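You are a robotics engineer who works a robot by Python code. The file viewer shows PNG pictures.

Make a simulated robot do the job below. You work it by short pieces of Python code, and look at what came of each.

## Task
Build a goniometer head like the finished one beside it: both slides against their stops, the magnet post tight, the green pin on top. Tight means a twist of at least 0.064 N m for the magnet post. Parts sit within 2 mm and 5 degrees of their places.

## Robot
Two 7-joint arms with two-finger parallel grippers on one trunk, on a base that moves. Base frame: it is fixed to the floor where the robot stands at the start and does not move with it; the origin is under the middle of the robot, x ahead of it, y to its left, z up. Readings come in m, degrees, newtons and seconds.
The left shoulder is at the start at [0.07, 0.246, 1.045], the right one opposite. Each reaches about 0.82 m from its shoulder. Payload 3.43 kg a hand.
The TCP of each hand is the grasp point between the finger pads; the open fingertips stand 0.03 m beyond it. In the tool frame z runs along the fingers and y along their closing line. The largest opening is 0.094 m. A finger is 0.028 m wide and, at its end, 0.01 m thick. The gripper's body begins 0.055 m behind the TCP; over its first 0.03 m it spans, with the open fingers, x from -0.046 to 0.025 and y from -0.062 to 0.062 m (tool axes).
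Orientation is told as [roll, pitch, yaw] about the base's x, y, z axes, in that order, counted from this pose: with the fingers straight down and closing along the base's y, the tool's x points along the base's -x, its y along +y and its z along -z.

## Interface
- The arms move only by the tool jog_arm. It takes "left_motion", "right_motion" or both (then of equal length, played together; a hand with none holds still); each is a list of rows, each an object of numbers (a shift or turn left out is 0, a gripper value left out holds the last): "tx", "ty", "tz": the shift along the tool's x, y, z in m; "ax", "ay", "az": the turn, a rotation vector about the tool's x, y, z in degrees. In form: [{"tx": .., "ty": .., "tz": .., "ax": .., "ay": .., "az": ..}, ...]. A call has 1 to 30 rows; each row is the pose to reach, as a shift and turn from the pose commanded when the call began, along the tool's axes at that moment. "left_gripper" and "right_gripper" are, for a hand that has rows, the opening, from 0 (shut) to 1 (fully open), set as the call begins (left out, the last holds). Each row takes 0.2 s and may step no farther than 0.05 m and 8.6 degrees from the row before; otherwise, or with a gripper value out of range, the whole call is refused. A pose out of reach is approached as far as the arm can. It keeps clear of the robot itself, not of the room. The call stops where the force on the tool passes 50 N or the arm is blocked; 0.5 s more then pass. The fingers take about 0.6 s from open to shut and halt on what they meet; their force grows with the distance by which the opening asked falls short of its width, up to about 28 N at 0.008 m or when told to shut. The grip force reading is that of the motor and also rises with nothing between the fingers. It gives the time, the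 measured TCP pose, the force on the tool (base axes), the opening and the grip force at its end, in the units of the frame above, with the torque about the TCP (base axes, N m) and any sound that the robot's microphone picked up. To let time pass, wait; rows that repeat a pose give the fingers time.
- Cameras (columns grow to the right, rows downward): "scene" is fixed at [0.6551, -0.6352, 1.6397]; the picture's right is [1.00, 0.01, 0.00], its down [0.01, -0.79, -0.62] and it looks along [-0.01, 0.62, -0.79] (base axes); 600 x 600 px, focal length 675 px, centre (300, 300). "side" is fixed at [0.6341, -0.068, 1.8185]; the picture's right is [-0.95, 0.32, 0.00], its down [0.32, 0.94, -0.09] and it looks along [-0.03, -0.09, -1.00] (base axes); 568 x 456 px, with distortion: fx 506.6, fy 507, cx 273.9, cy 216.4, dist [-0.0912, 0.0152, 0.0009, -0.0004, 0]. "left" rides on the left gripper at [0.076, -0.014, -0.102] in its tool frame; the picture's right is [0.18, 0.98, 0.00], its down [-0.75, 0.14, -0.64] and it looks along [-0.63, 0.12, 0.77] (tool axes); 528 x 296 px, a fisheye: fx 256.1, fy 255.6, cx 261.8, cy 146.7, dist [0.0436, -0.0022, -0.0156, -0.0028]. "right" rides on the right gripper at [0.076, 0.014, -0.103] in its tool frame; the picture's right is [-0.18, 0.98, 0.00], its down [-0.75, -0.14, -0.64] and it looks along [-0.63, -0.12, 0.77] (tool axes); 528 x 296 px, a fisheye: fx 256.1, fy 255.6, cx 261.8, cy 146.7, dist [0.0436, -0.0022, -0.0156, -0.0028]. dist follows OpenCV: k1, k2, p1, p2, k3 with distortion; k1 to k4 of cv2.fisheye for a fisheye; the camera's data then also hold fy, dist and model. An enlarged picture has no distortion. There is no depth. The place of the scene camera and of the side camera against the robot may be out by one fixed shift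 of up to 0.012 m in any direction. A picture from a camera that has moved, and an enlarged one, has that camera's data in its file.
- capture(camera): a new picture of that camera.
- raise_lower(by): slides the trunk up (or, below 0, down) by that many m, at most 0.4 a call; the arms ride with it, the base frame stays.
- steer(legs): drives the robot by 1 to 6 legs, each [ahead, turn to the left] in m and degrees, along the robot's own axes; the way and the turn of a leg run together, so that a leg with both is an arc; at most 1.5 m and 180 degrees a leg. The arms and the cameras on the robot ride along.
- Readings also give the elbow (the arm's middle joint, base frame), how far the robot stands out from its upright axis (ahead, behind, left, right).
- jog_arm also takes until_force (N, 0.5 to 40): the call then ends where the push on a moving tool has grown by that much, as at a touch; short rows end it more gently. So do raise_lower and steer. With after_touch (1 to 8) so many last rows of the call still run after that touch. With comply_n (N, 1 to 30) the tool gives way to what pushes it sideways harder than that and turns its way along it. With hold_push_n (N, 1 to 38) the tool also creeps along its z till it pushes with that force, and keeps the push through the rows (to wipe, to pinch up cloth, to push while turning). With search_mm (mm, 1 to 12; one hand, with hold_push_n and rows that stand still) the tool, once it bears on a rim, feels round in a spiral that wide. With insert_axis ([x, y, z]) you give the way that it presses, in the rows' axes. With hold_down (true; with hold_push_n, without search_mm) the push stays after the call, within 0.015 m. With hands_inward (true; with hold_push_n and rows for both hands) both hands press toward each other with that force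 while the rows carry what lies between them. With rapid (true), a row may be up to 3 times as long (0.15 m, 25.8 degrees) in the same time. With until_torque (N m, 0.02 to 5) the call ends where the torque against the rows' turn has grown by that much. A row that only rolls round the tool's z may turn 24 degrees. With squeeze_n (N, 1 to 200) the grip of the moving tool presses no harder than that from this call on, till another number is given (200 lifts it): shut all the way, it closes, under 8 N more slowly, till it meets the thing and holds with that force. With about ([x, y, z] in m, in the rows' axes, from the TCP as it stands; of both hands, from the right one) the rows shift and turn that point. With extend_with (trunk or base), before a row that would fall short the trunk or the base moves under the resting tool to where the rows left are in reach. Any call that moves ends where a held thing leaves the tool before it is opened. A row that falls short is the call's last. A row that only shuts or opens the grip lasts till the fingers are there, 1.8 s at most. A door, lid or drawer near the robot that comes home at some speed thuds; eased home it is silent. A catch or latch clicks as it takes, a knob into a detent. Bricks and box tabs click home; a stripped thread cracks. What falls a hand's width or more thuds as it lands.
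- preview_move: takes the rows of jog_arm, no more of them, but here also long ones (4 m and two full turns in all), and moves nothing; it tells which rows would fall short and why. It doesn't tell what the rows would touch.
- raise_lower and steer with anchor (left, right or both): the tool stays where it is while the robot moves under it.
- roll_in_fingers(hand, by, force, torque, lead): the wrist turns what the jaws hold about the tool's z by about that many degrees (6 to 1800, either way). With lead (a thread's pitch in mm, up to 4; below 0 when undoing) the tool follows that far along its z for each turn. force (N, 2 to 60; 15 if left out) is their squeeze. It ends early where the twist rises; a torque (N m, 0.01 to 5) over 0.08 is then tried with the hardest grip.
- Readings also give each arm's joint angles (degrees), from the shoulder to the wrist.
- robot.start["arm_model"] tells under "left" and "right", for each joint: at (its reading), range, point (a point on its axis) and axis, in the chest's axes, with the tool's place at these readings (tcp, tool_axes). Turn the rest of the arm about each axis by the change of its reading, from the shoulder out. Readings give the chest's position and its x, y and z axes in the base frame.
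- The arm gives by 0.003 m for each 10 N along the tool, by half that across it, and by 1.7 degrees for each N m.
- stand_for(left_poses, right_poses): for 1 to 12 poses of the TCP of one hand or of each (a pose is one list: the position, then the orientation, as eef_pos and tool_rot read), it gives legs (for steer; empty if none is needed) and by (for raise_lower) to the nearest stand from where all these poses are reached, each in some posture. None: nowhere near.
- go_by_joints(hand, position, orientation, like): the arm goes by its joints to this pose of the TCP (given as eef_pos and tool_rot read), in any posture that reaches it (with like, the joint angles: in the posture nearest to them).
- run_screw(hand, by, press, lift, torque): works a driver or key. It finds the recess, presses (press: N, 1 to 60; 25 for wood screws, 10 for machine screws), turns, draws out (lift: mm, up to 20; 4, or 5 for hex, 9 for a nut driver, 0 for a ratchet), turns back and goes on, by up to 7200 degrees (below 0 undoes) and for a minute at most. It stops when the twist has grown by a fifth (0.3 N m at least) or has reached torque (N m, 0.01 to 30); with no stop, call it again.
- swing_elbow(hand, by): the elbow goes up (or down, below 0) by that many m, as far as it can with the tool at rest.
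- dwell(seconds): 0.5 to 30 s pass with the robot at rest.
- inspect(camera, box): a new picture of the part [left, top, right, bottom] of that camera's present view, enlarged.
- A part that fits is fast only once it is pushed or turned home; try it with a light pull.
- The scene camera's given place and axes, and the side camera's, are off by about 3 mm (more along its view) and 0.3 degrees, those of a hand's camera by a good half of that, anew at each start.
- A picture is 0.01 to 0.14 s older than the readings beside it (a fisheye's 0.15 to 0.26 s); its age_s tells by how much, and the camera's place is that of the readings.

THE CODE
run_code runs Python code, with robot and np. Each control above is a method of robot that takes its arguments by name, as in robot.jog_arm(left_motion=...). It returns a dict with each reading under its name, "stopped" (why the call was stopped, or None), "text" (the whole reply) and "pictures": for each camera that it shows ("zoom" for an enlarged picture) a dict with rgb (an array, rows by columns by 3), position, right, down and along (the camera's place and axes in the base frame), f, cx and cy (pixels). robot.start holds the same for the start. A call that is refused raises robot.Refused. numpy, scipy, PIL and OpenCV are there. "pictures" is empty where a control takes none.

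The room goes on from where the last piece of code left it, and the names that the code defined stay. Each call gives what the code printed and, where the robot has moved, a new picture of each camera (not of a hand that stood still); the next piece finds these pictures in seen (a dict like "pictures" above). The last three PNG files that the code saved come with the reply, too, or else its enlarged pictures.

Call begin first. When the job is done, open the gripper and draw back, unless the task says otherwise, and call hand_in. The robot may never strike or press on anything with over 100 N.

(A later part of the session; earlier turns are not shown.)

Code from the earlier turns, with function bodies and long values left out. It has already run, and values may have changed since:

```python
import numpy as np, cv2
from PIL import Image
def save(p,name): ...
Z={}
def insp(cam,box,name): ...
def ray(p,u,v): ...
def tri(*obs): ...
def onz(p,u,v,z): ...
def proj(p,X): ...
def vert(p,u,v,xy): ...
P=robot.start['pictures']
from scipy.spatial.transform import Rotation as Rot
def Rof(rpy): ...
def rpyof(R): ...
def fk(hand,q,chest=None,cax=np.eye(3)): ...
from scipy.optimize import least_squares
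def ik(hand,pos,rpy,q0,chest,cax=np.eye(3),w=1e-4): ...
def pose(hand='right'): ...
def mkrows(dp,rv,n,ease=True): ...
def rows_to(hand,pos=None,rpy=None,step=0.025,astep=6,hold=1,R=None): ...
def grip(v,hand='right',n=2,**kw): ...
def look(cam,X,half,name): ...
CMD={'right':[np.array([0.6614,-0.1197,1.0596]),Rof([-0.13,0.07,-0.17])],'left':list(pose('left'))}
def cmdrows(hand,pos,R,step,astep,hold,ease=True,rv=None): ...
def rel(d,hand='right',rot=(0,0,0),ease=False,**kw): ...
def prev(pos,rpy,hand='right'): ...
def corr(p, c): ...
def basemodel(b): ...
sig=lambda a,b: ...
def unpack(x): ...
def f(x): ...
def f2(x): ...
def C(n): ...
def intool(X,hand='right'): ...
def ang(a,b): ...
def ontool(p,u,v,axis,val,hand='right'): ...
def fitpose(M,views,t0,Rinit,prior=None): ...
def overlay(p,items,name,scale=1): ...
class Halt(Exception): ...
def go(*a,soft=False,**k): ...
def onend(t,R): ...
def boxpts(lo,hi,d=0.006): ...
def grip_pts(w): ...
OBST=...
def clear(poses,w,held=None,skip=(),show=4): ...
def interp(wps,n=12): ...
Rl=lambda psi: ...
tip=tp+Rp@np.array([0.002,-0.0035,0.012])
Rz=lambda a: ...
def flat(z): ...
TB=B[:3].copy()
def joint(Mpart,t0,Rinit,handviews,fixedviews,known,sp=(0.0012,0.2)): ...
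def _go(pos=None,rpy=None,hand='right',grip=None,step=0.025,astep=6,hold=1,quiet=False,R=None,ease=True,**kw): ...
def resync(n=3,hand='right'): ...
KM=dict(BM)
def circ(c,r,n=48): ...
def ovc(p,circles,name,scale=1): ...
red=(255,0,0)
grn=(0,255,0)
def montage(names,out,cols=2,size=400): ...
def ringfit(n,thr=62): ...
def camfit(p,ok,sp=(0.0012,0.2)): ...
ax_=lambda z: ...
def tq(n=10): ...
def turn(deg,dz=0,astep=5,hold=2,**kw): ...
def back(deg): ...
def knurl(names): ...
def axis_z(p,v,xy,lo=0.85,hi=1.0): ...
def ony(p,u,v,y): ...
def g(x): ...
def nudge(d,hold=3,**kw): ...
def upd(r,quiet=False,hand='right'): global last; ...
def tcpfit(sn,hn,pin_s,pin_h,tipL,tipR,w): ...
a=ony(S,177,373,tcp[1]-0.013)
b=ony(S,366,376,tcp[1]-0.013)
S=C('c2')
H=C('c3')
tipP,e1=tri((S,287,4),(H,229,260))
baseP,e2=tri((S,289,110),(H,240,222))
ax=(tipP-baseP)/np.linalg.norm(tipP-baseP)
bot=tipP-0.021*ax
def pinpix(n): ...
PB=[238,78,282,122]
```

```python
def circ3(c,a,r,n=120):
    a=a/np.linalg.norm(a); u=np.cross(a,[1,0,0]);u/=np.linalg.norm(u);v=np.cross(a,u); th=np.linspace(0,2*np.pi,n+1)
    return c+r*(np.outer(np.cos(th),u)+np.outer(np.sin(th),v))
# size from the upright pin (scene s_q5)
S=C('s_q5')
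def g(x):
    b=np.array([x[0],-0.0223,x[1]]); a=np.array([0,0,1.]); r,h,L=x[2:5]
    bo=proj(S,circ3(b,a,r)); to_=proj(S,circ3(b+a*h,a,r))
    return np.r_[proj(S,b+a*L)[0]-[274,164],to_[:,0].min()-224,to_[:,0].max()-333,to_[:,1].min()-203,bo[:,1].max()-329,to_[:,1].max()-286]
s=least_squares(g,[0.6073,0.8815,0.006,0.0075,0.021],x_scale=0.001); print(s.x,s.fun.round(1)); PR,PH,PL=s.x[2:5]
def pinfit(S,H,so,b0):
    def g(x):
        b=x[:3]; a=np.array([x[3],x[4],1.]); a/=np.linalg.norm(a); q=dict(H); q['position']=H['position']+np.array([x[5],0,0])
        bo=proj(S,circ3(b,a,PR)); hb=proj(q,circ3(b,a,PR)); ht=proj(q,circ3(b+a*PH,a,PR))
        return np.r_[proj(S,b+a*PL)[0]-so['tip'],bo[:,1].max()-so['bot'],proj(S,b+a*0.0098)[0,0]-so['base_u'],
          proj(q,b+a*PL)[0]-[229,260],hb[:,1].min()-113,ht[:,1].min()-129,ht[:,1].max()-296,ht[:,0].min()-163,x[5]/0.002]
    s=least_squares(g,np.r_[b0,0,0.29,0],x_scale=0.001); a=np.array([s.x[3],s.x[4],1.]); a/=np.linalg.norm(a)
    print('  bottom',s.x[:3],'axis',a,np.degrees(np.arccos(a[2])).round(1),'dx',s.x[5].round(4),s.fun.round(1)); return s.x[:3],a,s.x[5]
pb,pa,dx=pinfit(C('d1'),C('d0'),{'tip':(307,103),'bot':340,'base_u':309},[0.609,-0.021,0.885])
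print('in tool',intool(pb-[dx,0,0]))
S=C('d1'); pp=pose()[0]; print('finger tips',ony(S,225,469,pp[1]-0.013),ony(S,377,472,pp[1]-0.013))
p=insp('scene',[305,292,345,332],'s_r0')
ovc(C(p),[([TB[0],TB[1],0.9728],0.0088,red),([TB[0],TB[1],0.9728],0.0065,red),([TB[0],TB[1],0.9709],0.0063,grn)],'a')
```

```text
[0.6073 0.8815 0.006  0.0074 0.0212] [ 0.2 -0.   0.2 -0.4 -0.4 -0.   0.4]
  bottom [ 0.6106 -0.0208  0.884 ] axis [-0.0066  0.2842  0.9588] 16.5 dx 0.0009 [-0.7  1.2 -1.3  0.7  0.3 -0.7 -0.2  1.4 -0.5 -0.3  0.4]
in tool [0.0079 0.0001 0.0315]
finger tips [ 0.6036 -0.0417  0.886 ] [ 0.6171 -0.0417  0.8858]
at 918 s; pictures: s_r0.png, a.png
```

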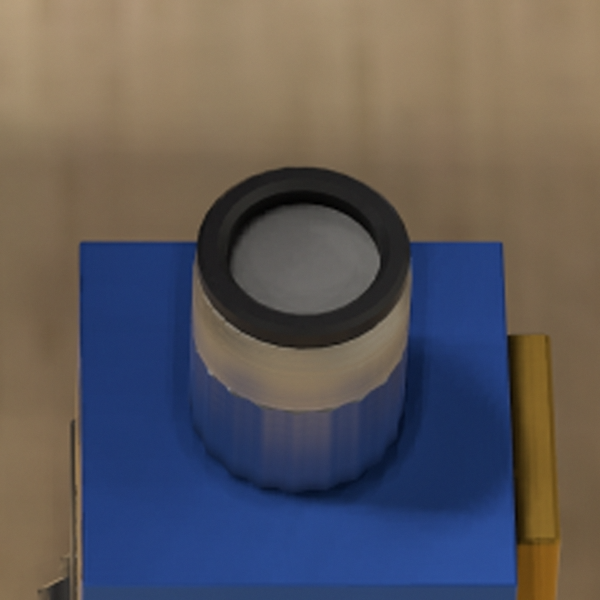

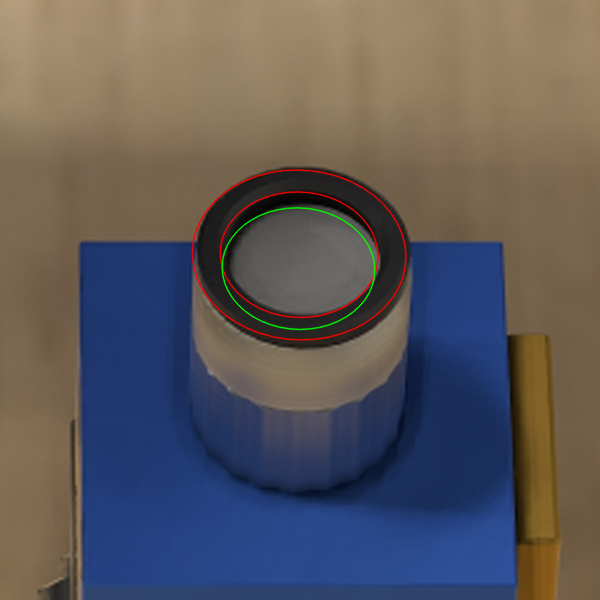

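```python
resync(4)
pin_t=np.array([0.0079,0.0003,0.0315])
Rf=Rot.from_euler('x',9,degrees=True).as_matrix()@Rof([0,0,-90])
SOCK=np.array([0.6806,-0.1308,0.9728])
tg=SOCK+[0,0,0.007]-Rf@pin_t; print(tg,rpyof(Rf))
p=CMD['right'][0]
W=[CMD['right'],(np.array([0.625,-0.05,0.96]),CMD['right'][1]),(np.array([0.645,-0.09,tg[2]+0.004]),Rf),(tg+[0,0,0.002],Rf)]
OBST.pop('pin',None); OBST['post']=([0.671,-0.14,0.95],[0.69,-0.121,0.973]); OBST['basetop']=([0.655,-0.156,0.85],[0.706,-0.106,0.951])
clear(interp(W),0.012,boxpts([0.001,-0.006,0.02],[0.015,0.006,0.0335],0.003),show=5)
go(p+[0,0,0.012],step=0.002)
for ps,Rx in W[1:]:
    go(ps,R=Rx,step=0.003,astep=1); insp('right',PB,'d0'); print(pinpix('d0'))
go(tg,step=0.001,hold=3)
insp('right',PB,'d0'); print(pinpix('d0'))
insp('right',[200,15,320,135],'h_r1'); insp('scene',[305,285,345,325],'s_r1')
```

```text
resync [-0.5493 -1.0428 -0.4272] [ 0.2    -0.     -0.0003]
[ 0.6803 -0.1435  1.0097] [  0.   9. -90.]
  clear: [(('held', 'post'), 5.7), (('fing', 'post'), 7.4), (('fing', 'basetop'), 22.9), (('held', 'pinplate'), 23.9), (('fing', 'pinplate'), 27.4)]
t=919.4 pos=[0.6102, -0.0278, 0.9268] rot=[-0.2, 0.0, -90.0] F=[-0.2, -0.2, -0.2] Fm=None T=[-0.02, 0.0, -0.02] w=0.0117 g=0.6
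   meas-cmd mm [ 0.7  0.6 -0.6] deg [-0. -0. -0.]
t=922.7 pos=[0.6242, -0.0496, 0.9611] rot=[-0.2, 0.0, -90.0] F=[-0.2, -0.5, -0.3] Fm=None T=[-0.01, 0.01, 0.03] w=0.0117 g=0.4
   meas-cmd mm [-0.8  0.4  1.1] deg [-0. -0. -0.]
([163, 130, 160, 165, 20450], [243.8, 211.3])
t=927.9 pos=[0.645, -0.092, 1.0135] rot=[0.0, 8.8, -90.0] F=[-0.4, -0.8, 0.2] Fm=None T=[-0.01, -0.02, 0.01] w=0.0117 g=1.5
   meas-cmd mm [ 0.  -2.  -0.2] deg [-0.2  0.  -0. ]
([163, 130, 161, 165, 20563], [243.6, 211.3])
t=932.7 pos=[0.6814, -0.1439, 1.0122] rot=[0.0, 8.8, -90.0] F=[-0.7, -0.7, 0.0] Fm=None T=[-0.01, 0.03, 0.0] w=0.0117 g=0.5
   meas-cmd mm [ 1.1 -0.4  0.5] deg [-0.2  0.  -0. ]
([163, 129, 161, 166, 20707], [243.5, 210.7])
t=933.7 pos=[0.6807, -0.1436, 1.0101] rot=[0.0, 8.8, -90.0] F=[-0.2, -1.1, -0.6] Fm=[0.11, 0.1, 0.17] T=[0.02, -0.03, -0.01] w=0.0117 g=0.3
   meas-cmd mm [ 0.4 -0.1  0.4] deg [-0.2  0.  -0. ]
([163, 129, 161, 166, 20706], [243.4, 210.7])
at 934 s; pictures: scene, right, side, d0.png, h_r1.png, s_r1.png
```

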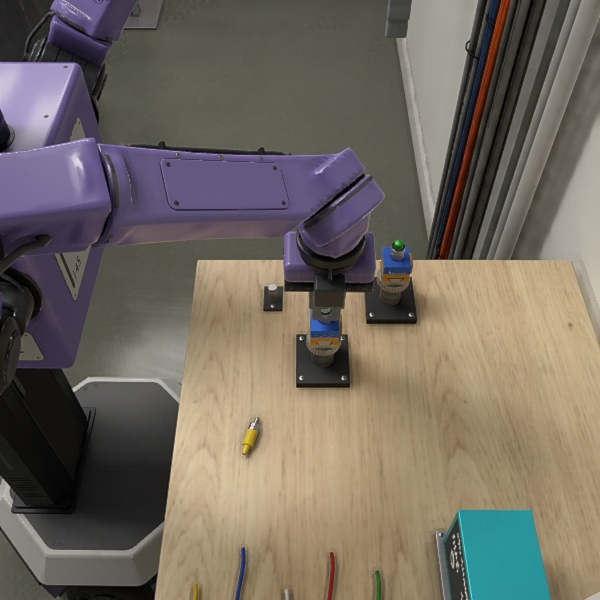

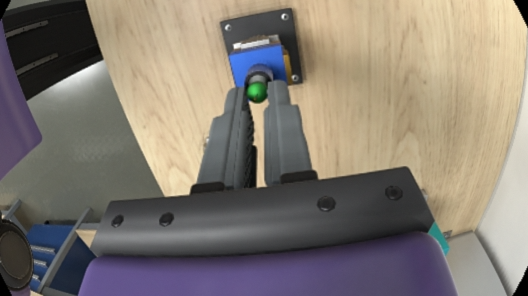

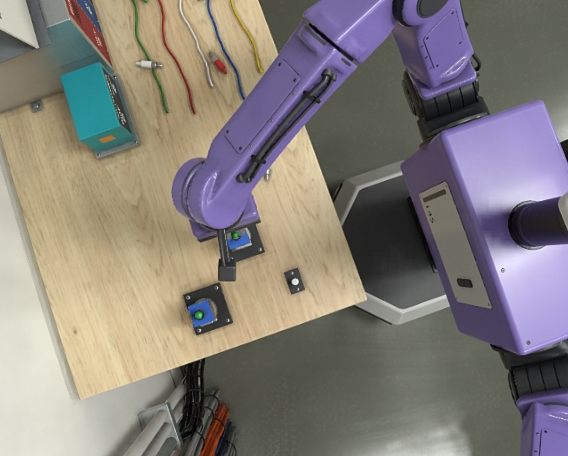

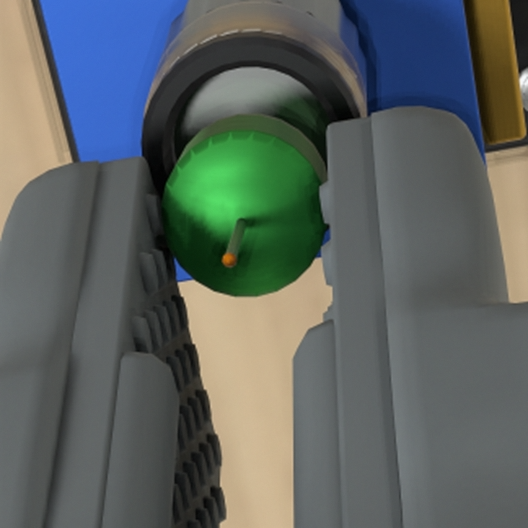

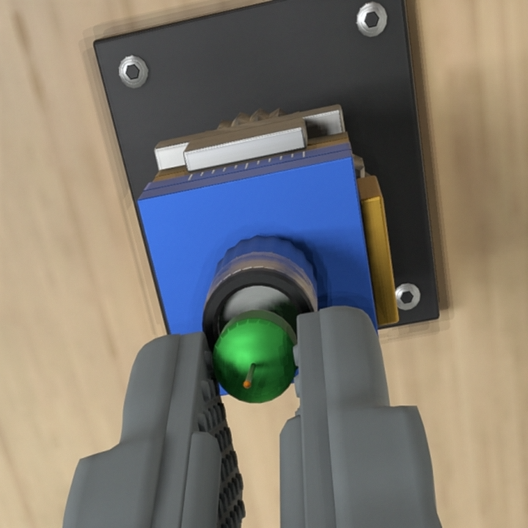

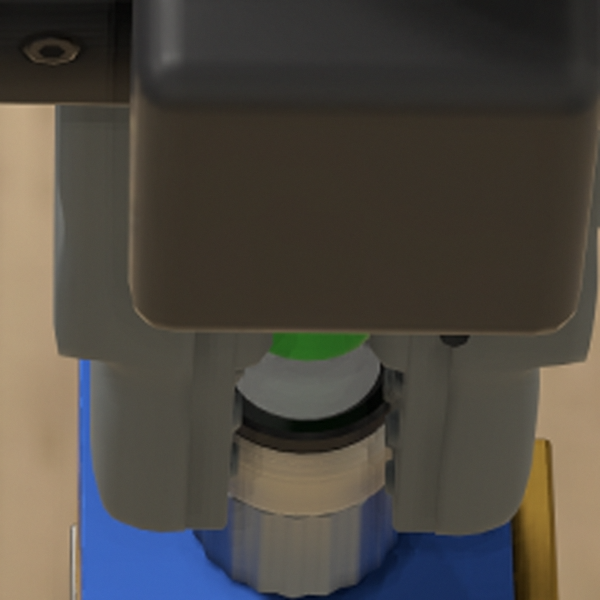

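```python
p=insp('side',[218,221,256,251],'t_r1')
def pinov(p,b,a,name,scale=1):
    im=cv2.resize(p['rgb'],None,fx=scale,fy=scale,interpolation=cv2.INTER_CUBIC).copy()
    for pts,col in [(circ3(b,a,PR),(255,0,0)),(circ3(b+a*PH,a,PR),(255,255,0)),(np.array([b+a*0.01,b+a*PL]),(255,0,255)),(circ(SOCK,0.0088),(0,255,255)),(circ(SOCK-[0,0,0.002],0.00625),(0,255,255))]:
        uv=(proj(p,pts)+0.5)*scale-0.5
        cv2.polylines(im,[(uv*16).astype(np.int32)],False,col,1,cv2.LINE_AA,4)
    Z[name]={'rgb':im}; Image.fromarray(im).save(name+'.png')
Hc=camfit(C('h_r1'),{'scr-+':(132,72),'scr++':(371,19),'scr+-':(406,297),'btop-+':(138,202),'btop++':(352,155)})
H0=C('d0'); 
for k in ('position','right','down','along'): H0[k]=Hc[k]
S=C('s_r1'); a0=Rot.from_euler('x',8.8,degrees=True).as_matrix()@pa
def g(x):
    b=x[:3]; a=np.array([x[3],x[4],1.]); a/=np.linalg.norm(a)
    bo=proj(S,circ3(b,a,PR)); hb=proj(H0,circ3(b,a,PR)); ht=proj(H0,circ3(b+a*PH,a,PR))
    return np.r_[bo[:,1].max()-359,(bo[np.argmax(bo[:,1]),0]-312)*0.3,proj(H0,b+a*PL)[0]-[229,260],hb[:,1].min()-113,ht[:,1].min()-129,ht[:,1].max()-296,ht[:,0].min()-163,(a-a0)*50]
s=least_squares(g,np.r_[SOCK+[0,0,0.007],0,0.13],x_scale=0.001); pb=s.x[:3]; pa2=np.array([s.x[3],s.x[4],1.]); pa2/=np.linalg.norm(pa2)
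print((pb-SOCK)*1000,pa2,s.fun.round(1))
pinov(H0,pb,pa2,'a');pinov(S,pb,pa2,'b');pinov(C(p),pb,pa2,'c')
```

```text
camfit [0.1 1.1 1.1] [0.37 0.07 0.27] max 2.4
[-0.2112 -0.9415  8.1347] [-0.018   0.1308  0.9913] [-0.2 -2.2 -0.1 -0.4 -0.6  1.1 -0.   0.7 -0.6 -0.2  0. ]
at 934 s; pictures: a.png, b.png, c.png
```

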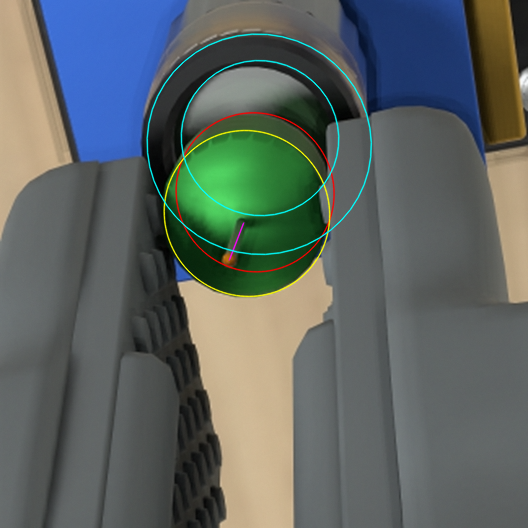

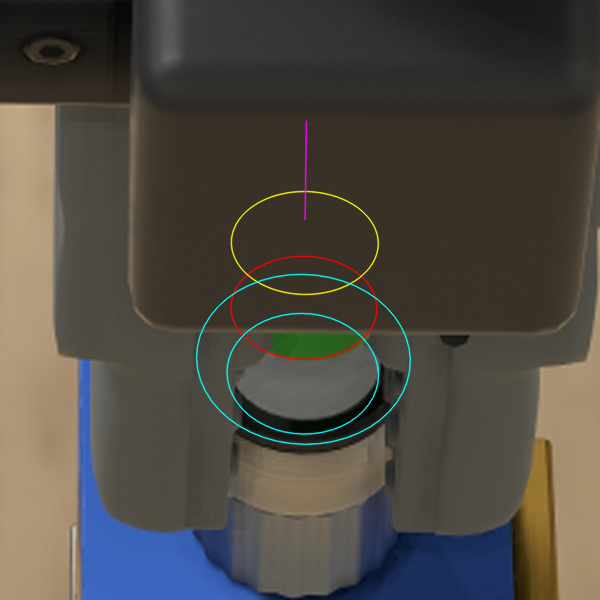

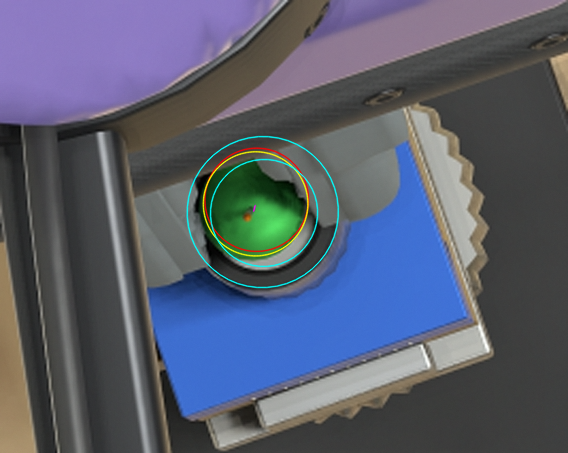

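```python
rel([0,0.0005,-0.005],step=0.0007,hold=4,until_force=2.5)
insp('right',PB,'d0'); print(pinpix('d0'))
insp('right',[200,15,320,135],'h_r2'); insp('scene',[305,285,345,325],'s_r2'); insp('side',[218,221,256,251],'t_r2')
montage(['d0','h_r2','s_r2'],'m',cols=2,size=528)
```

```text
t=936.3 pos=[0.6806, -0.1438, 1.0048] rot=[-0.1, 8.7, -90.0] F=[-0.3, -0.5, 0.6] Fm=[-0.31, 0.15, 0.29] T=[-0.01, 0.01, 0.0] w=0.0117 g=0.7
   meas-cmd mm [ 0.3 -0.8  0.1] deg [-0.3   0.1   0.02]
([162, 129, 163, 166, 20780], [243.6, 210.6])
at 936 s; pictures: scene, right, side, s_r2.png, t_r2.png, m.png
```

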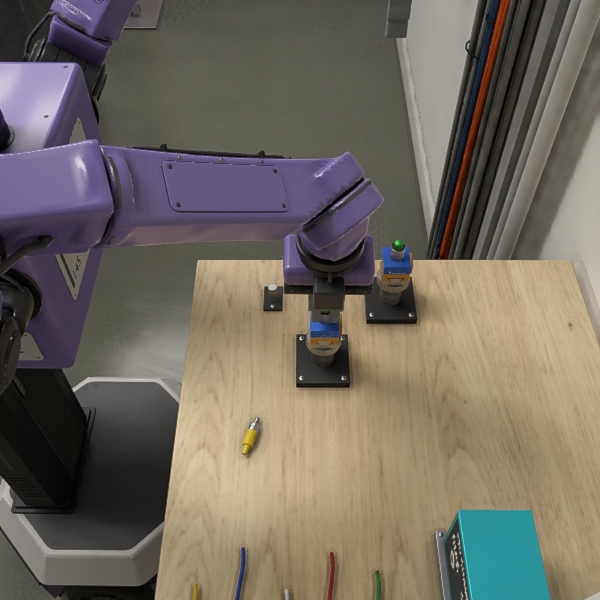

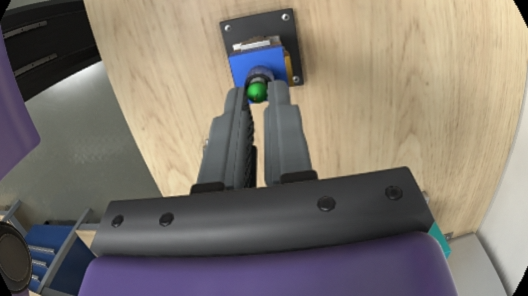

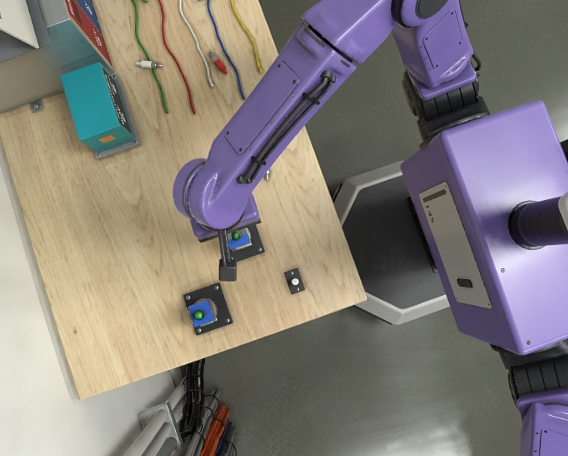

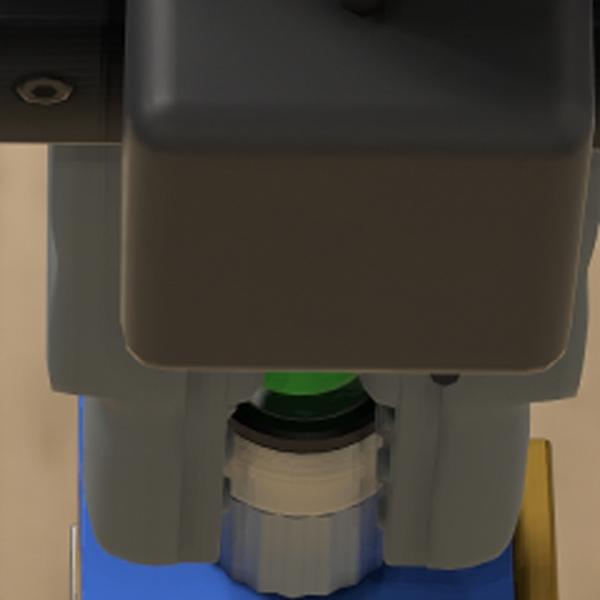

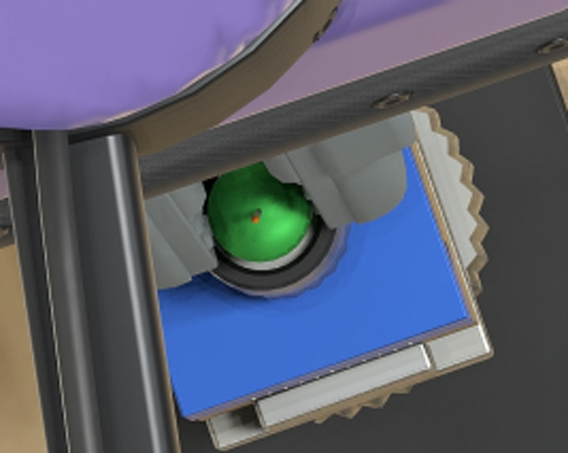

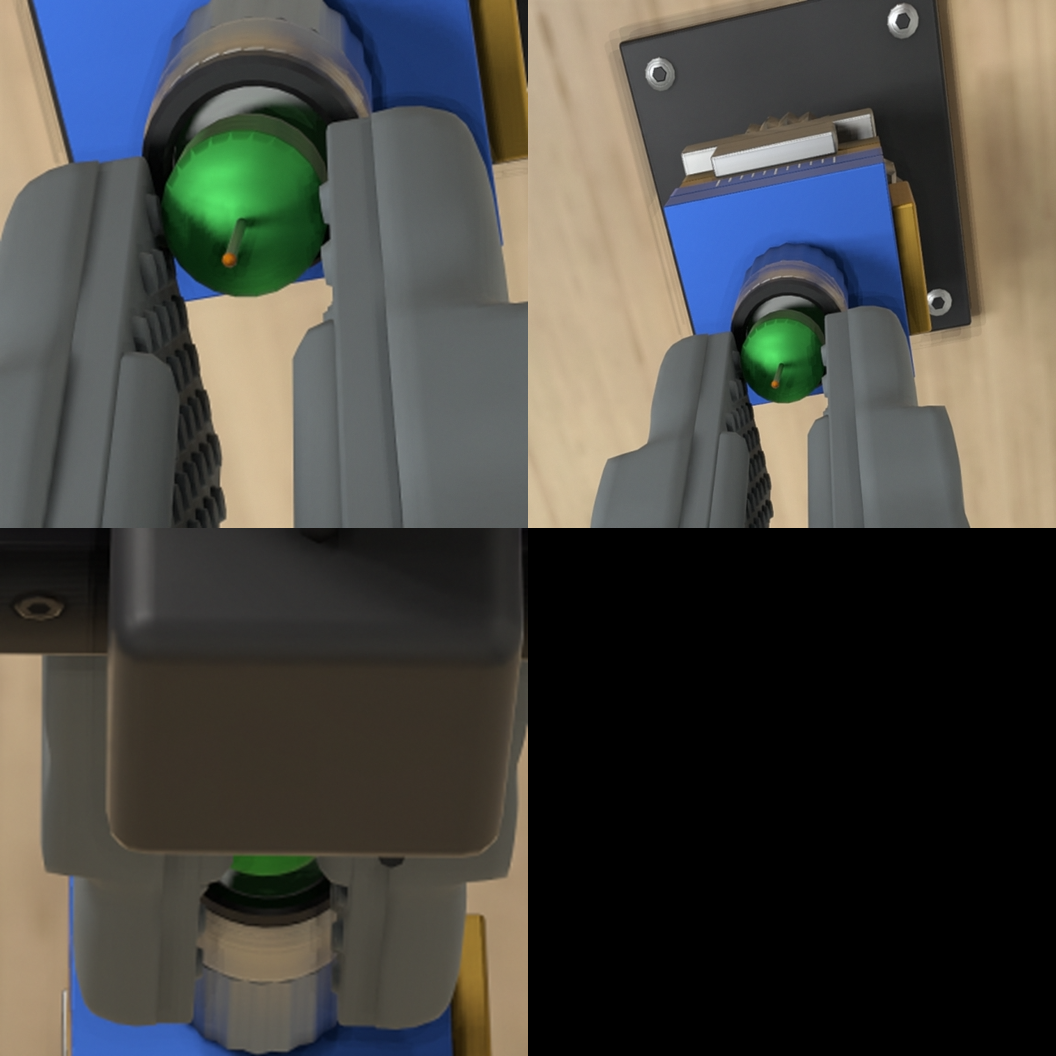

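```python
print(CMD['right'] if 'right' in CMD else CMD)
print(pose())
```

```text
[array([ 0.6803, -0.143 ,  1.0047]), array([[-0.    ,  1.    ,  0.    ],
       [ 0.9877,  0.    ,  0.1564],
       [ 0.1564,  0.    , -0.9877]])]
(array([ 0.6806, -0.1438,  1.0048]), array([[-0.    ,  1.    , -0.0017],
       [ 0.9885,  0.0003,  0.1513],
       [ 0.1513, -0.0017, -0.9885]]))
at 936 s; pictures: none, as the robot has not moved
```

```python
insp('right',[200,15,320,135],'h_a')
insp('scene',[305,285,345,325],'s_a')
insp('side',[218,221,256,251],'t_a')
```

```text
at 936 s; pictures: h_a.png, s_a.png, t_a.png
```

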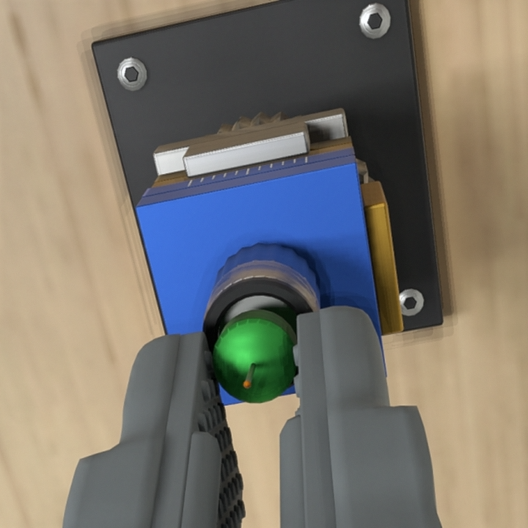

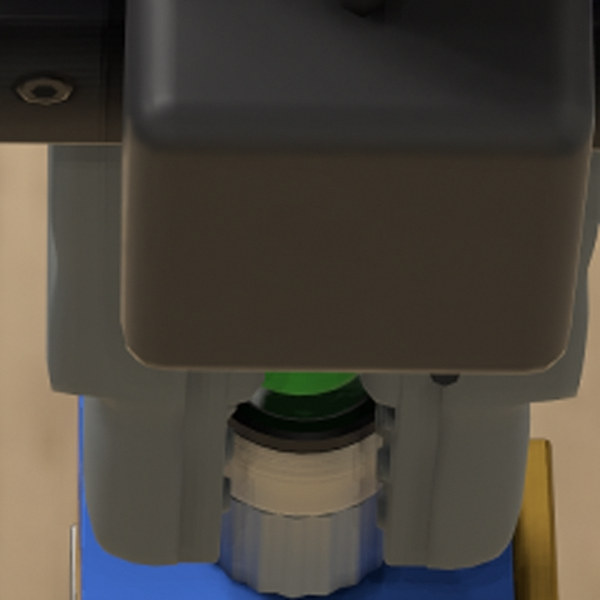

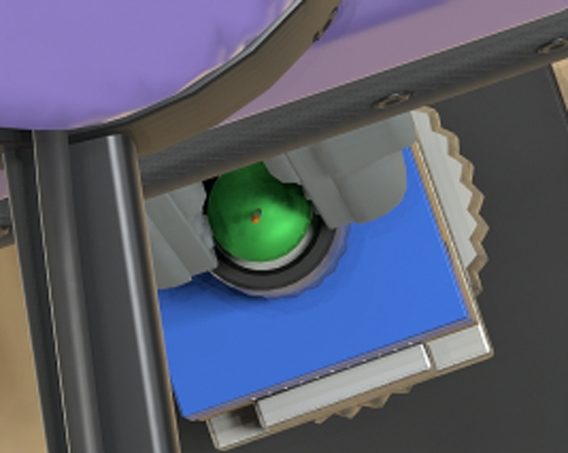

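```python
print({k:np.round(v,4) for k,v in KM.items()})
p=C('h_a')
for k in KM: print(k, proj(p,np.array([KM[k]]))[0].round(1))
p=C('t_a')
for k in KM: print('t',k, proj(p,np.array([KM[k]]))[0].round(1))
print(pin_t, Rf, PR,PH,PL)
```

```text
{'scr--': array([ 0.6524, -0.1632,  0.8631]), 'scr-+': array([ 0.6519, -0.099 ,  0.8631]), 'blk--': array([ 0.6626, -0.1486,  0.9201]), 'blk-+': array([ 0.6623, -0.1091,  0.9201]), 'rail--': array([ 0.6695, -0.1439,  0.9272]), 'stop-+': array([ 0.6692, -0.1091,  0.9319]), 'scr+-': array([ 0.7086, -0.1627,  0.8631]), 'scr++': array([ 0.7081, -0.0985,  0.8631]), 'blk+-': array([ 0.6982, -0.1483,  0.9201]), 'blk++': array([ 0.6979, -0.1088,  0.9201]), 'rail+-': array([ 0.6912, -0.1437,  0.9272]), 'stop++': array([ 0.6909, -0.1089,  0.9319]), 'raile-': array([ 0.6692, -0.1131,  0.9272]), 'raile+': array([ 0.691 , -0.1129,  0.9272]), 'otop--': array([ 0.6625, -0.1489,  0.9351]), 'omid--': array([ 0.6625, -0.1489,  0.9276]), 'obot--': array([ 0.6625, -0.1489,  0.9201]), 'ogb--': array([ 0.6729, -0.1488,  0.9201]), 'ogt--': array([ 0.6689, -0.1489,  0.9276]), 'otop-+': array([ 0.6622, -0.1131,  0.9351]), 'omid-+': array([ 0.6622, -0.1131,  0.9276]), 'obot-+': array([ 0.6622, -0.1131,  0.9201]), 'ogb-+': array([ 0.6726, -0.113 ,  0.9201]), 'ogt-+': array([ 0.6686, -0.1131,  0.9276]), 'otop+-': array([ 0.6983, -0.1486,  0.9351]), 'omid+-': array([ 0.6983, -0.1486,  0.9276]), 'obot+-': array([ 0.6983, -0.1486,  0.9201]), 'ogb+-': array([ 0.6879, -0.1487,  0.9201]), 'ogt+-': array([ 0.6919, -0.1487,  0.9276]), 'otop++': array([ 0.698 , -0.1128,  0.9351]), 'omid++': array([ 0.698 , -0.1128,  0.9276]), 'obot++': array([ 0.698 , -0.1128,  0.9201]), 'ogb++': array([ 0.6876, -0.1129,  0.9201]), 'ogt++': array([ 0.6916, -0.1129,  0.9276]), 'orail-':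 array([ 0.6673, -0.142 ,  0.9423]), 'oraile-': array([ 0.6982, -0.1417,  0.9423]), 'osto-': array([ 0.7022, -0.1417,  0.9471]), 'osti-': array([ 0.6982, -0.1417,  0.9471]), 'ostb-': array([ 0.7022, -0.1417,  0.9286]), 'orail+': array([ 0.6672, -0.12  ,  0.9423]), 'oraile+': array([ 0.6981, -0.1197,  0.9423]), 'osto+': array([ 0.7021, -0.1197,  0.9471]), 'osti+': array([ 0.6981, -0.1197,  0.9471]), 'ostb+': array([ 0.7021, -0.1197,  0.9286]), 'btop--': array([ 0.6625, -0.1489,  0.9503]), 'bmid--': array([ 0.6625, -0.1489,  0.9427]), 'bbot--': array([ 0.6625, -0.1489,  0.9352]), 'bgb--': array([ 0.6624, -0.1385,  0.9352]), 'bgt--': array([ 0.6624, -0.1425,  0.9427]), 'btop-+': array([ 0.6622, -0.1131,  0.9503]), 'bmid-+': array([ 0.6622, -0.1131,  0.9427]), 'bbot-+': array([ 0.6622, -0.1131,  0.9352]), 'bgb-+': array([ 0.6623, -0.1235,  0.9352]), 'bgt-+': array([ 0.6622, -0.1195,  0.9427]), 'btop+-': array([ 0.6983, -0.1486,  0.9503]), 'bmid+-': array([ 0.6983, -0.1486,  0.9427]), 'bbot+-': array([ 0.6983, -0.1486,  0.9352]), 'bgb+-': array([ 0.6982, -0.1382,  0.9352]), 'bgt+-': array([ 0.6982, -0.1422,  0.9427]), 'btop++': array([ 0.698 , -0.1128,  0.9503]), 'bmid++': array([ 0.698 , -0.1128,  0.9427]), 'bbot++': array([ 0.698 , -0.1128,  0.9352]), 'bgb++': array([ 0.6981, -0.1232,  0.9352]), 'bgt++': array([ 0.698 , -0.1192,  0.9427]), 'bstud': array([ 0.6802, -0.1309,  0.9582]), 'bstud0': array([ 0.6802, -0.1309,  0.9503])}
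scr-- [197.5 336.3]
scr-+ [133.7  67.5]
blk-- [204.9 349.5]
blk-+ [157.1 146.2]
rail-- [231. 333.]
stop-+ [187.1 149.4]
scr+- [412.  297.4]
scr++ [377.6  14.6]
blk+- [377.7 318.5]
blk++ [347.9 106.8]
rail+- [341.  313.1]
stop++ [310.3 124.1]
raile- [194.9 168.4]
raile+ [314.  144.2]
otop-- [198.2 377.1]
omid-- [201.6 363.6]
obot-- [204.8 350.9]
ogb-- [254.5 342. ]
ogt-- [233.1 358. ]
otop-+ [151.5 184.5]
omid-+ [156.9 176.3]
obot-+ [161.9 168.8]
ogb-+ [216.1 157.8]
ogt-+ [191.3 169.4]
otop+- [383.3 344.5]
omid+- [380.7 331.8]
obot+- [378.4 319.8]
ogb+- [327.2 329. ]
ogt+- [348.1 337.6]
otop++ [355.1 143.4]
omid++ [353.4 136.6]
obot++ [351.7 130.2]
ogb++ [295.6 141.6]
ogt++ [317.5 143.8]
orail- [212.2 351.2]
oraile- [380.8 321. ]
osto- [405.4 325.5]
osti- [382.5 329.5]
ostb- [397.2 294.8]
orail+ [183.9 228.9]
oraile+ [363.1 193.9]
osto+ [388.9 195.1]
osti+ [364.5 199.9]
ostb+ [381.6 173.9]
btop-- [190.6 407.5]
bmid-- [194.5 391.8]
bbot-- [198.2 377.3]
bgb-- [185.5 325.2]
bgt-- [186.5 359.2]
btop-+ [139.3 202.9]
bmid-+ [145.6 193.3]
bbot-+ [151.4 184.6]
bgb-+ [166.  244.6]
bgt-+ [155.1 231.9]
btop+- [389.  373.2]
bmid+- [386.  358.4]
bbot+- [383.3 344.7]
bgb+- [375.7 290.4]
bgt+- [381.3 324.4]
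btop++ [359.2 159. ]
bmid++ [357.1 150.9]
bbot++ [355.2 143.5]
bgb++ [363.9 206.3]
bgt++ [362.7 191.3]
bstud [267.8 305.5]
bstud0 [269.2 291.5]
t scr-- [450.2 -43.7]
t scr-+ [608.3 417. ]
t blk-- [387.1  52.2]
t blk-+ [490.1 353.7]
t rail-- [342.5 101.8]
t stop-+ [432.  368.9]
t scr+- [46.2 95.3]
t scr++ [202.2 557.7]
t blk+- [114.5 146.1]
t blk++ [216.7 448.3]
t rail+- [174.6 159.6]
t stop++ [262.9 427.4]
t raile- [423.5 339.4]
t raile+ [255.2 397.6]
t otop-- [380.   40.3]
t omid-- [383.5  45.1]
t obot-- [387.   49.8]
t ogb-- [307.5  77.1]
t ogt-- [334.2  62.1]
t otop-+ [474.9 318.1]
t omid-+ [477.7 320.5]
t obot-+ [480.4 323. ]
t ogb-+ [400.6 350.5]
t ogt-+ [428.2 337.6]
t otop+- [101.4 136.2]
t omid+- [107.3 140.2]
t obot+- [113.1 144.1]
t ogb+- [192.7 116.7]
t ogt+- [156.7 123.2]
t otop++ [195.5 414.7]
t omid++ [200.6 416.3]
t obot++ [205.7 417.9]
t ogb++ [285.5 390.3]
t ogt++ [250.2 399.2]
t orail- [356.5 102.7]
t oraile- [113.9 186.3]
t osto- [ 78.5 194.8]
t osti- [110.1 184. ]
t ostb- [ 93.5 203.5]
t orail+ [415.2 274.8]
t oraile+ [172.2 358.8]
t osto+ [137.  368.4]
t osti+ [168.7 357.4]
t ostb+ [150.9 373.4]
t btop-- [372.6  30.4]
t bmid-- [376.3  35.4]
t bbot-- [379.9  40.2]
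t bgb-- [407.4 120.7]
t bgt-- [393.4  85.3]
t btop-+ [469.2 313. ]
t bmid-+ [472.  315.5]
t bbot-+ [474.9 318. ]
t bgb-+ [447.2 237.1]
t bgt-+ [454.9 265.3]
t btop+- [ 89.2 127.9]
t bmid+- [ 95.4 132.1]
t bbot+- [101.4 136.2]
t bgb+- [128.6 216.9]
t bgt+- [112.3 182.2]
t btop++ [184.9 411.3]
t bmid++ [190.2 413. ]
t bbot++ [195.4 414.7]
t bgb++ [168.  333.6]
t bgt++ [173.2 362.6]
t bstud [274.1 216.8]
t bstud0 [279.  220.3]
[0.0079 0.0003 0.0315] [[-0.      1.      0.    ]
 [ 0.9877  0.      0.1564]
 [ 0.1564  0.     -0.9877]] 0.005956438439263204 0.0074326533596840785 0.02117488248248675
at 936 s; pictures: none, as the robot has not moved
```

```python
ph=camfit(C('h_a'),{'scr-+':(131,73.5),'scr++':(374,20),'scr+-':(410,302),'btop-+':(136,207),'btop++':(355,163)})
pt=camfit(C('t_a'),{'btop-+':(470,317),'btop++':(186,415),'stop-+':(432,371),'stop++':(263,429)},sp=(0.001,0.1))
tip=tri([ph,pt],[(247,385),(256,218)]) if True else None
print('tip',tip)
P,Rm=pose()
b=P+Rm@pin_t
print('b from hand',b)
a=np.array([0,np.sin(np.radians(7.5)),np.cos(np.radians(7.5))])
pinov(ph,b,a,'o1',2); pinov(pt,b,a,'o2',2)
```

```text
camfit [ 0.5  0.2 -0. ] [ 0.27 -0.01  0.08] max 0.5
  camfit [-0.1 -0.4 -0.2] [ 0.    0.   -0.01] max 1.2
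Traceback (most recent call last):
  File "code101", line 3, in <module>
    tip=tri([ph,pt],[(247,385),(256,218)]) if True else None
        ~~~^^^^^^^^^^^^^^^^^^^^^^^^^^^^^^^
  File "code4", line 17, in tri
    for p,u,v in obs:
        ^^^^^
ValueError: not enough values to unpack (expected 3, got 2)
at 936 s; pictures: none, as the robot has not moved
```

```python
tip=tri([(ph,247,385),(pt,256,218)])
print('tip',tip)
P,Rm=pose()
b=P+Rm@pin_t
print('b from hand',b)
a=np.array([0,np.sin(np.radians(7.5)),np.cos(np.radians(7.5))])
pinov(ph,b,a,'o1',2); pinov(pt,b,a,'o2',2)
```

```text
Traceback (most recent call last):
  File "code102", line 1, in <module>
    tip=tri([(ph,247,385),(pt,256,218)])
  File "code4", line 17, in tri
    for p,u,v in obs:
        ^^^^^
ValueError: not enough values to unpack (expected 3, got 2)
at 936 s; pictures: none, as the robot has not moved
```

```python
tip,e=tri((ph,247,385),(pt,256,218))
print('tip',tip,e)
P,Rm=pose()
b=P+Rm@pin_t
print('b from hand',b)
a=np.array([0,np.sin(np.radians(7.5)),np.cos(np.radians(7.5))])
print('b from tip',tip-a*PL)
pinov(ph,b,a,'o1',2); pinov(pt,b,a,'o2',2)
```

```text
tip [ 0.68   -0.1287  0.9978] [0.0002, 0.0002]
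b from hand [ 0.6808 -0.1312  0.9749]
b from tip [ 0.68   -0.1315  0.9768]
at 936 s; pictures: o1.png, o2.png
```

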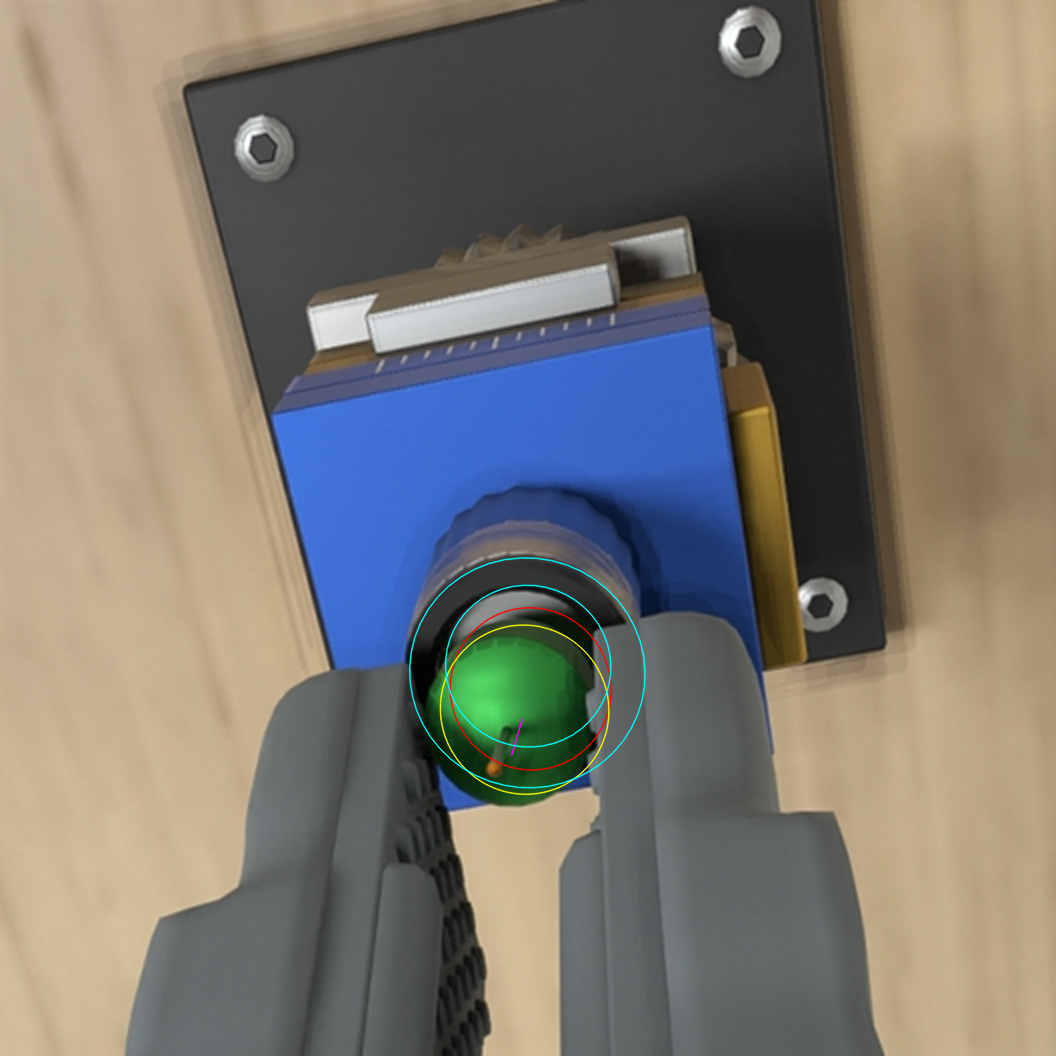

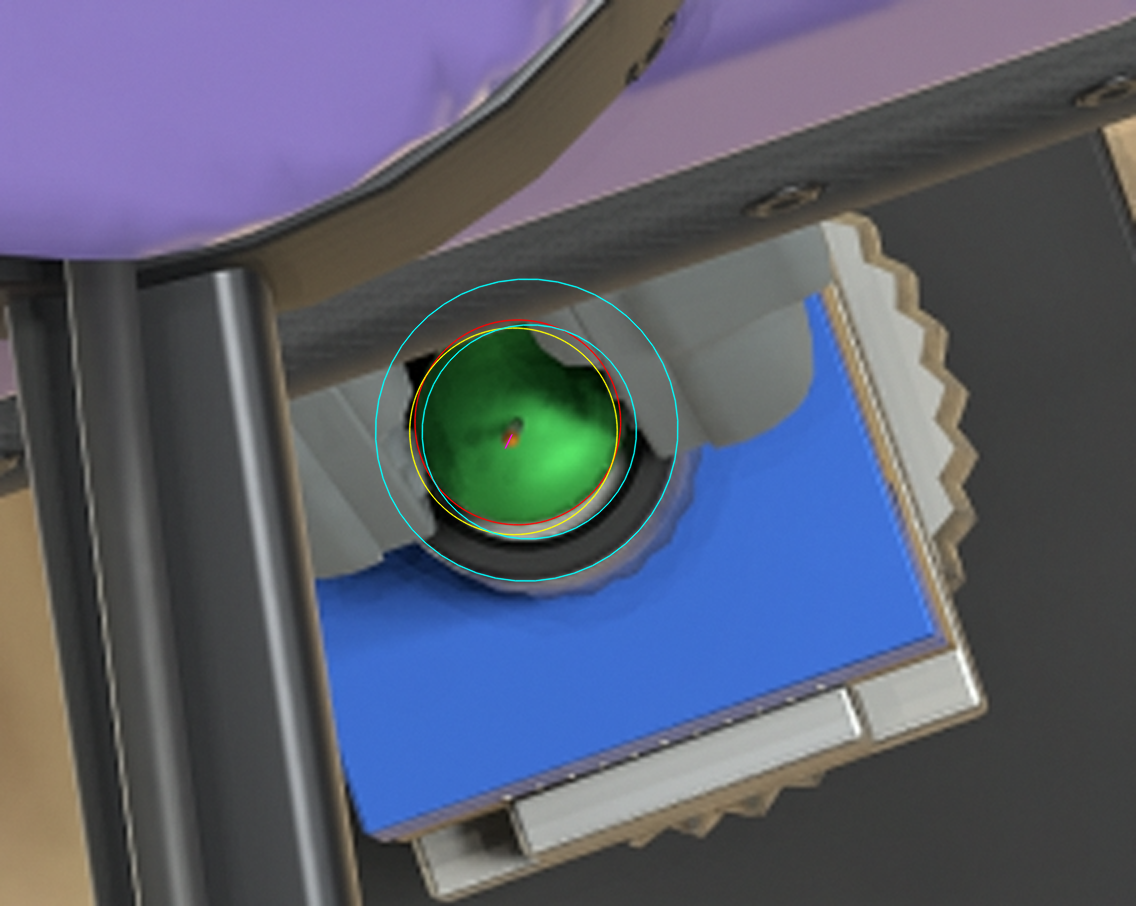

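```python
r=rel([0.0003,0.0007,-0.0015],step=0.0006,hold=4)
print(r['text'][-600:])
insp('right',[200,15,320,135],'h_b')
insp('scene',[305,285,345,325],'s_b')
insp('side',[218,221,256,251],'t_b')
```

```text
t=937.8 pos=[0.6799, -0.1425, 1.0028] rot=[-0.1, 8.7, -90.0] F=[0.1, 0.1, -1.0] Fm=[0.16, -0.17, 0.11] T=[0.01, 0.01, -0.02] w=0.0117 g=0.7
   meas-cmd mm [-0.7 -0.2 -0.4] deg [-0.3   0.1   0.02]
_wrist_force: [0.1, 0.1, -1.0]
right_mean force: [0.16, -0.17, 0.11]
right_torque: [0.01, 0.01, -0.02]
right_width: 0.0117
right_grasp_force: 0.7
right_joint angles: [164.1, 15.9, 22.6, 107.6, 6.1, -71.9, 134.7]
right_elbow: [0.4005, -0.3122, 1.3108]
right joints allow a turn about the tool's z of: [50.0, -360.0]
trunk travel left (down, up): [-0.625, 0.215]
robot x, y, heading: [0.2249, 0.0015, 0.4]
stands out: [0.609, 0.272, 0.412, 0.382]
chest position: [0.2258, -0.0005, 1.045]
chest axes: [[1.0, 0.0025, -0.0001], [-0.0025, 1.0, 0.0], [0.0001, 0.0, 1.0]]
stops so far: 1, the hardest at 61 N
at 938 s; pictures: scene, side, h_b.png, s_b.png, t_b.png
```

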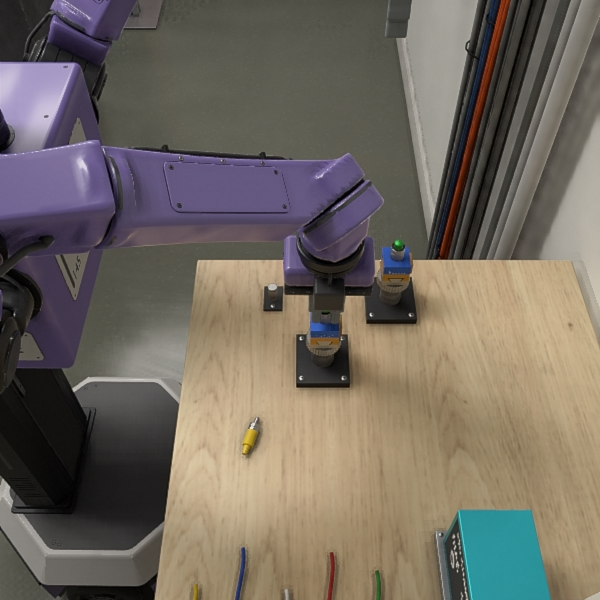

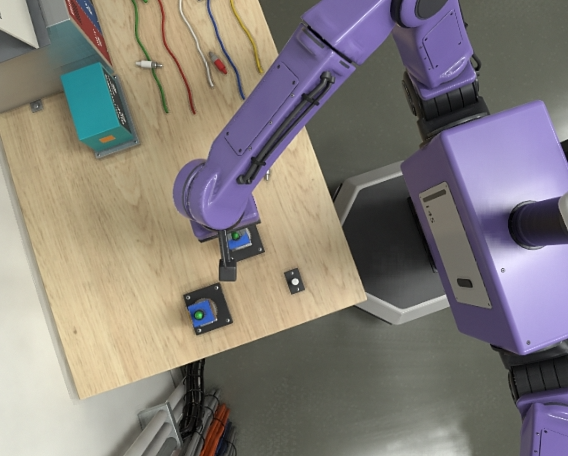

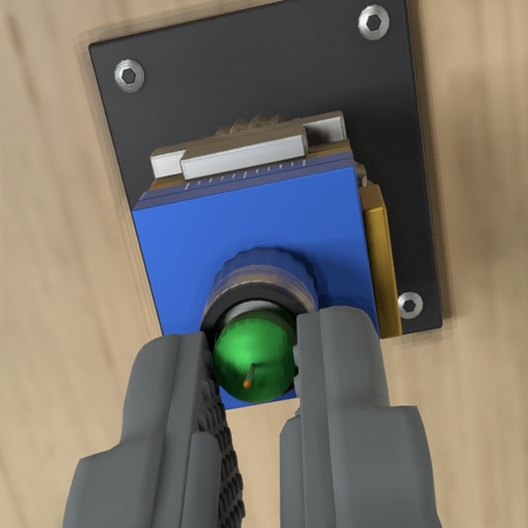

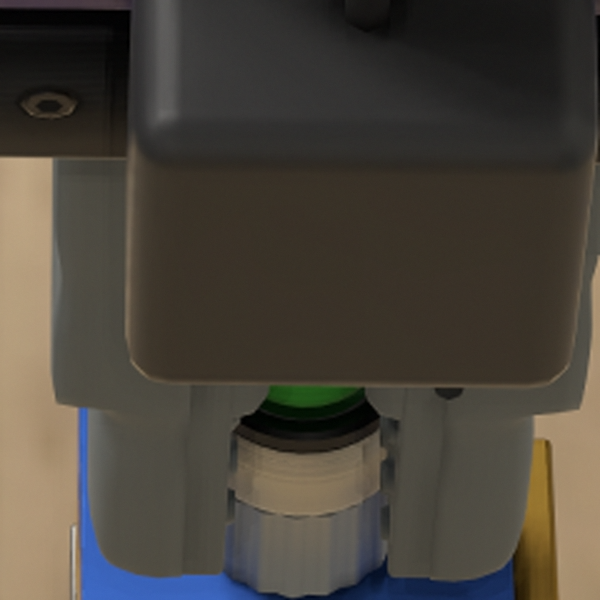

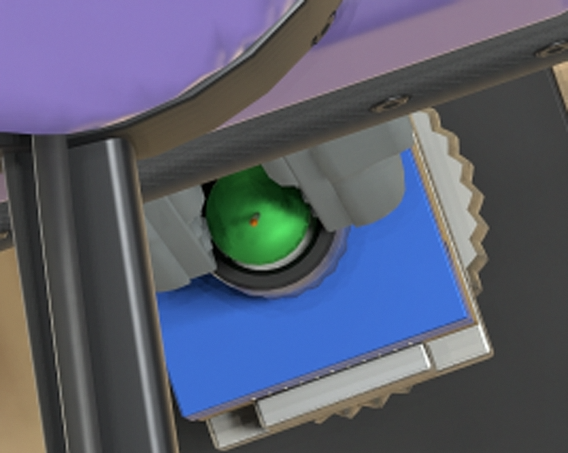

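```python
ph=camfit(C('h_b'),{'scr-+':(128.5,75.5),'scr++':(373,22),'scr+-':(409.5,305),'btop-+':(133,210),'btop++':(354.5,166)})
pt=camfit(C('t_b'),{'btop-+':(470,317),'btop++':(186,415),'stop-+':(432,371),'stop++':(263,429)},sp=(0.001,0.1))
tip,e=tri((ph,247,385),(pt,254.5,221))
print('tip',tip,e)
b=tip-a*PL
print('b from tip',b)
ps=C('s_b')
pinov(ph,b,a,'o1',2); pinov(pt,b,a,'o2',2); pinov(ps,b,a,'o3',2)
```

```text
Traceback (most recent call last):
  File "code106", line 1, in <module>
    ph=camfit(C('h_b'),{'scr-+':(128.5,75.5),'scr++':(373,22),'scr+-':(409.5,305),'btop-+':(133,210),'btop++':(354.5,166)})
              ~^^^^^^^
  File "code15", line 12, in C
    if np.linalg.norm(p['position']-P['scene']['position'])<1e-3: return corr(p,CS)
                                    ~^^^^^^^^^
IndexError: only integers, slices (`:`), ellipsis (`...`), numpy.newaxis (`None`) and integer or boolean arrays are valid indices
at 938 s; pictures: none, as the robot has not moved
```

```python
P={k:seen[k] for k in ('scene','side')}
print(P['scene']['position'],P['side']['position'])
ph=camfit(C('h_b'),{'scr-+':(128.5,75.5),'scr++':(373,22),'scr+-':(409.5,305),'btop-+':(133,210),'btop++':(354.5,166)})
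pt=camfit(C('t_b'),{'btop-+':(470,317),'btop++':(186,415),'stop-+':(432,371),'stop++':(263,429)},sp=(0.001,0.1))
tip,e=tri((ph,247,385),(pt,254.5,221))
print('tip',tip,e)
b=tip-a*PL
print('b from tip',b)
ps=C('s_b')
pinov(ph,b,a,'o1',2); pinov(pt,b,a,'o2',2); pinov(ps,b,a,'o3',2)
```

```text
[ 0.6551 -0.6352  1.6397] [ 0.6341 -0.068   1.8185]
  camfit [ 0.2  1.1 -0.8] [0.3  0.08 0.14] max 0.7
  camfit [-0.1 -0.4 -0.2] [ 0.    0.   -0.01] max 1.2
tip [ 0.6803 -0.1285  0.9963] [0.0002, 0.0002]
b from tip [ 0.6803 -0.1313  0.9753]
at 938 s; pictures: o1.png, o2.png, o3.png
```

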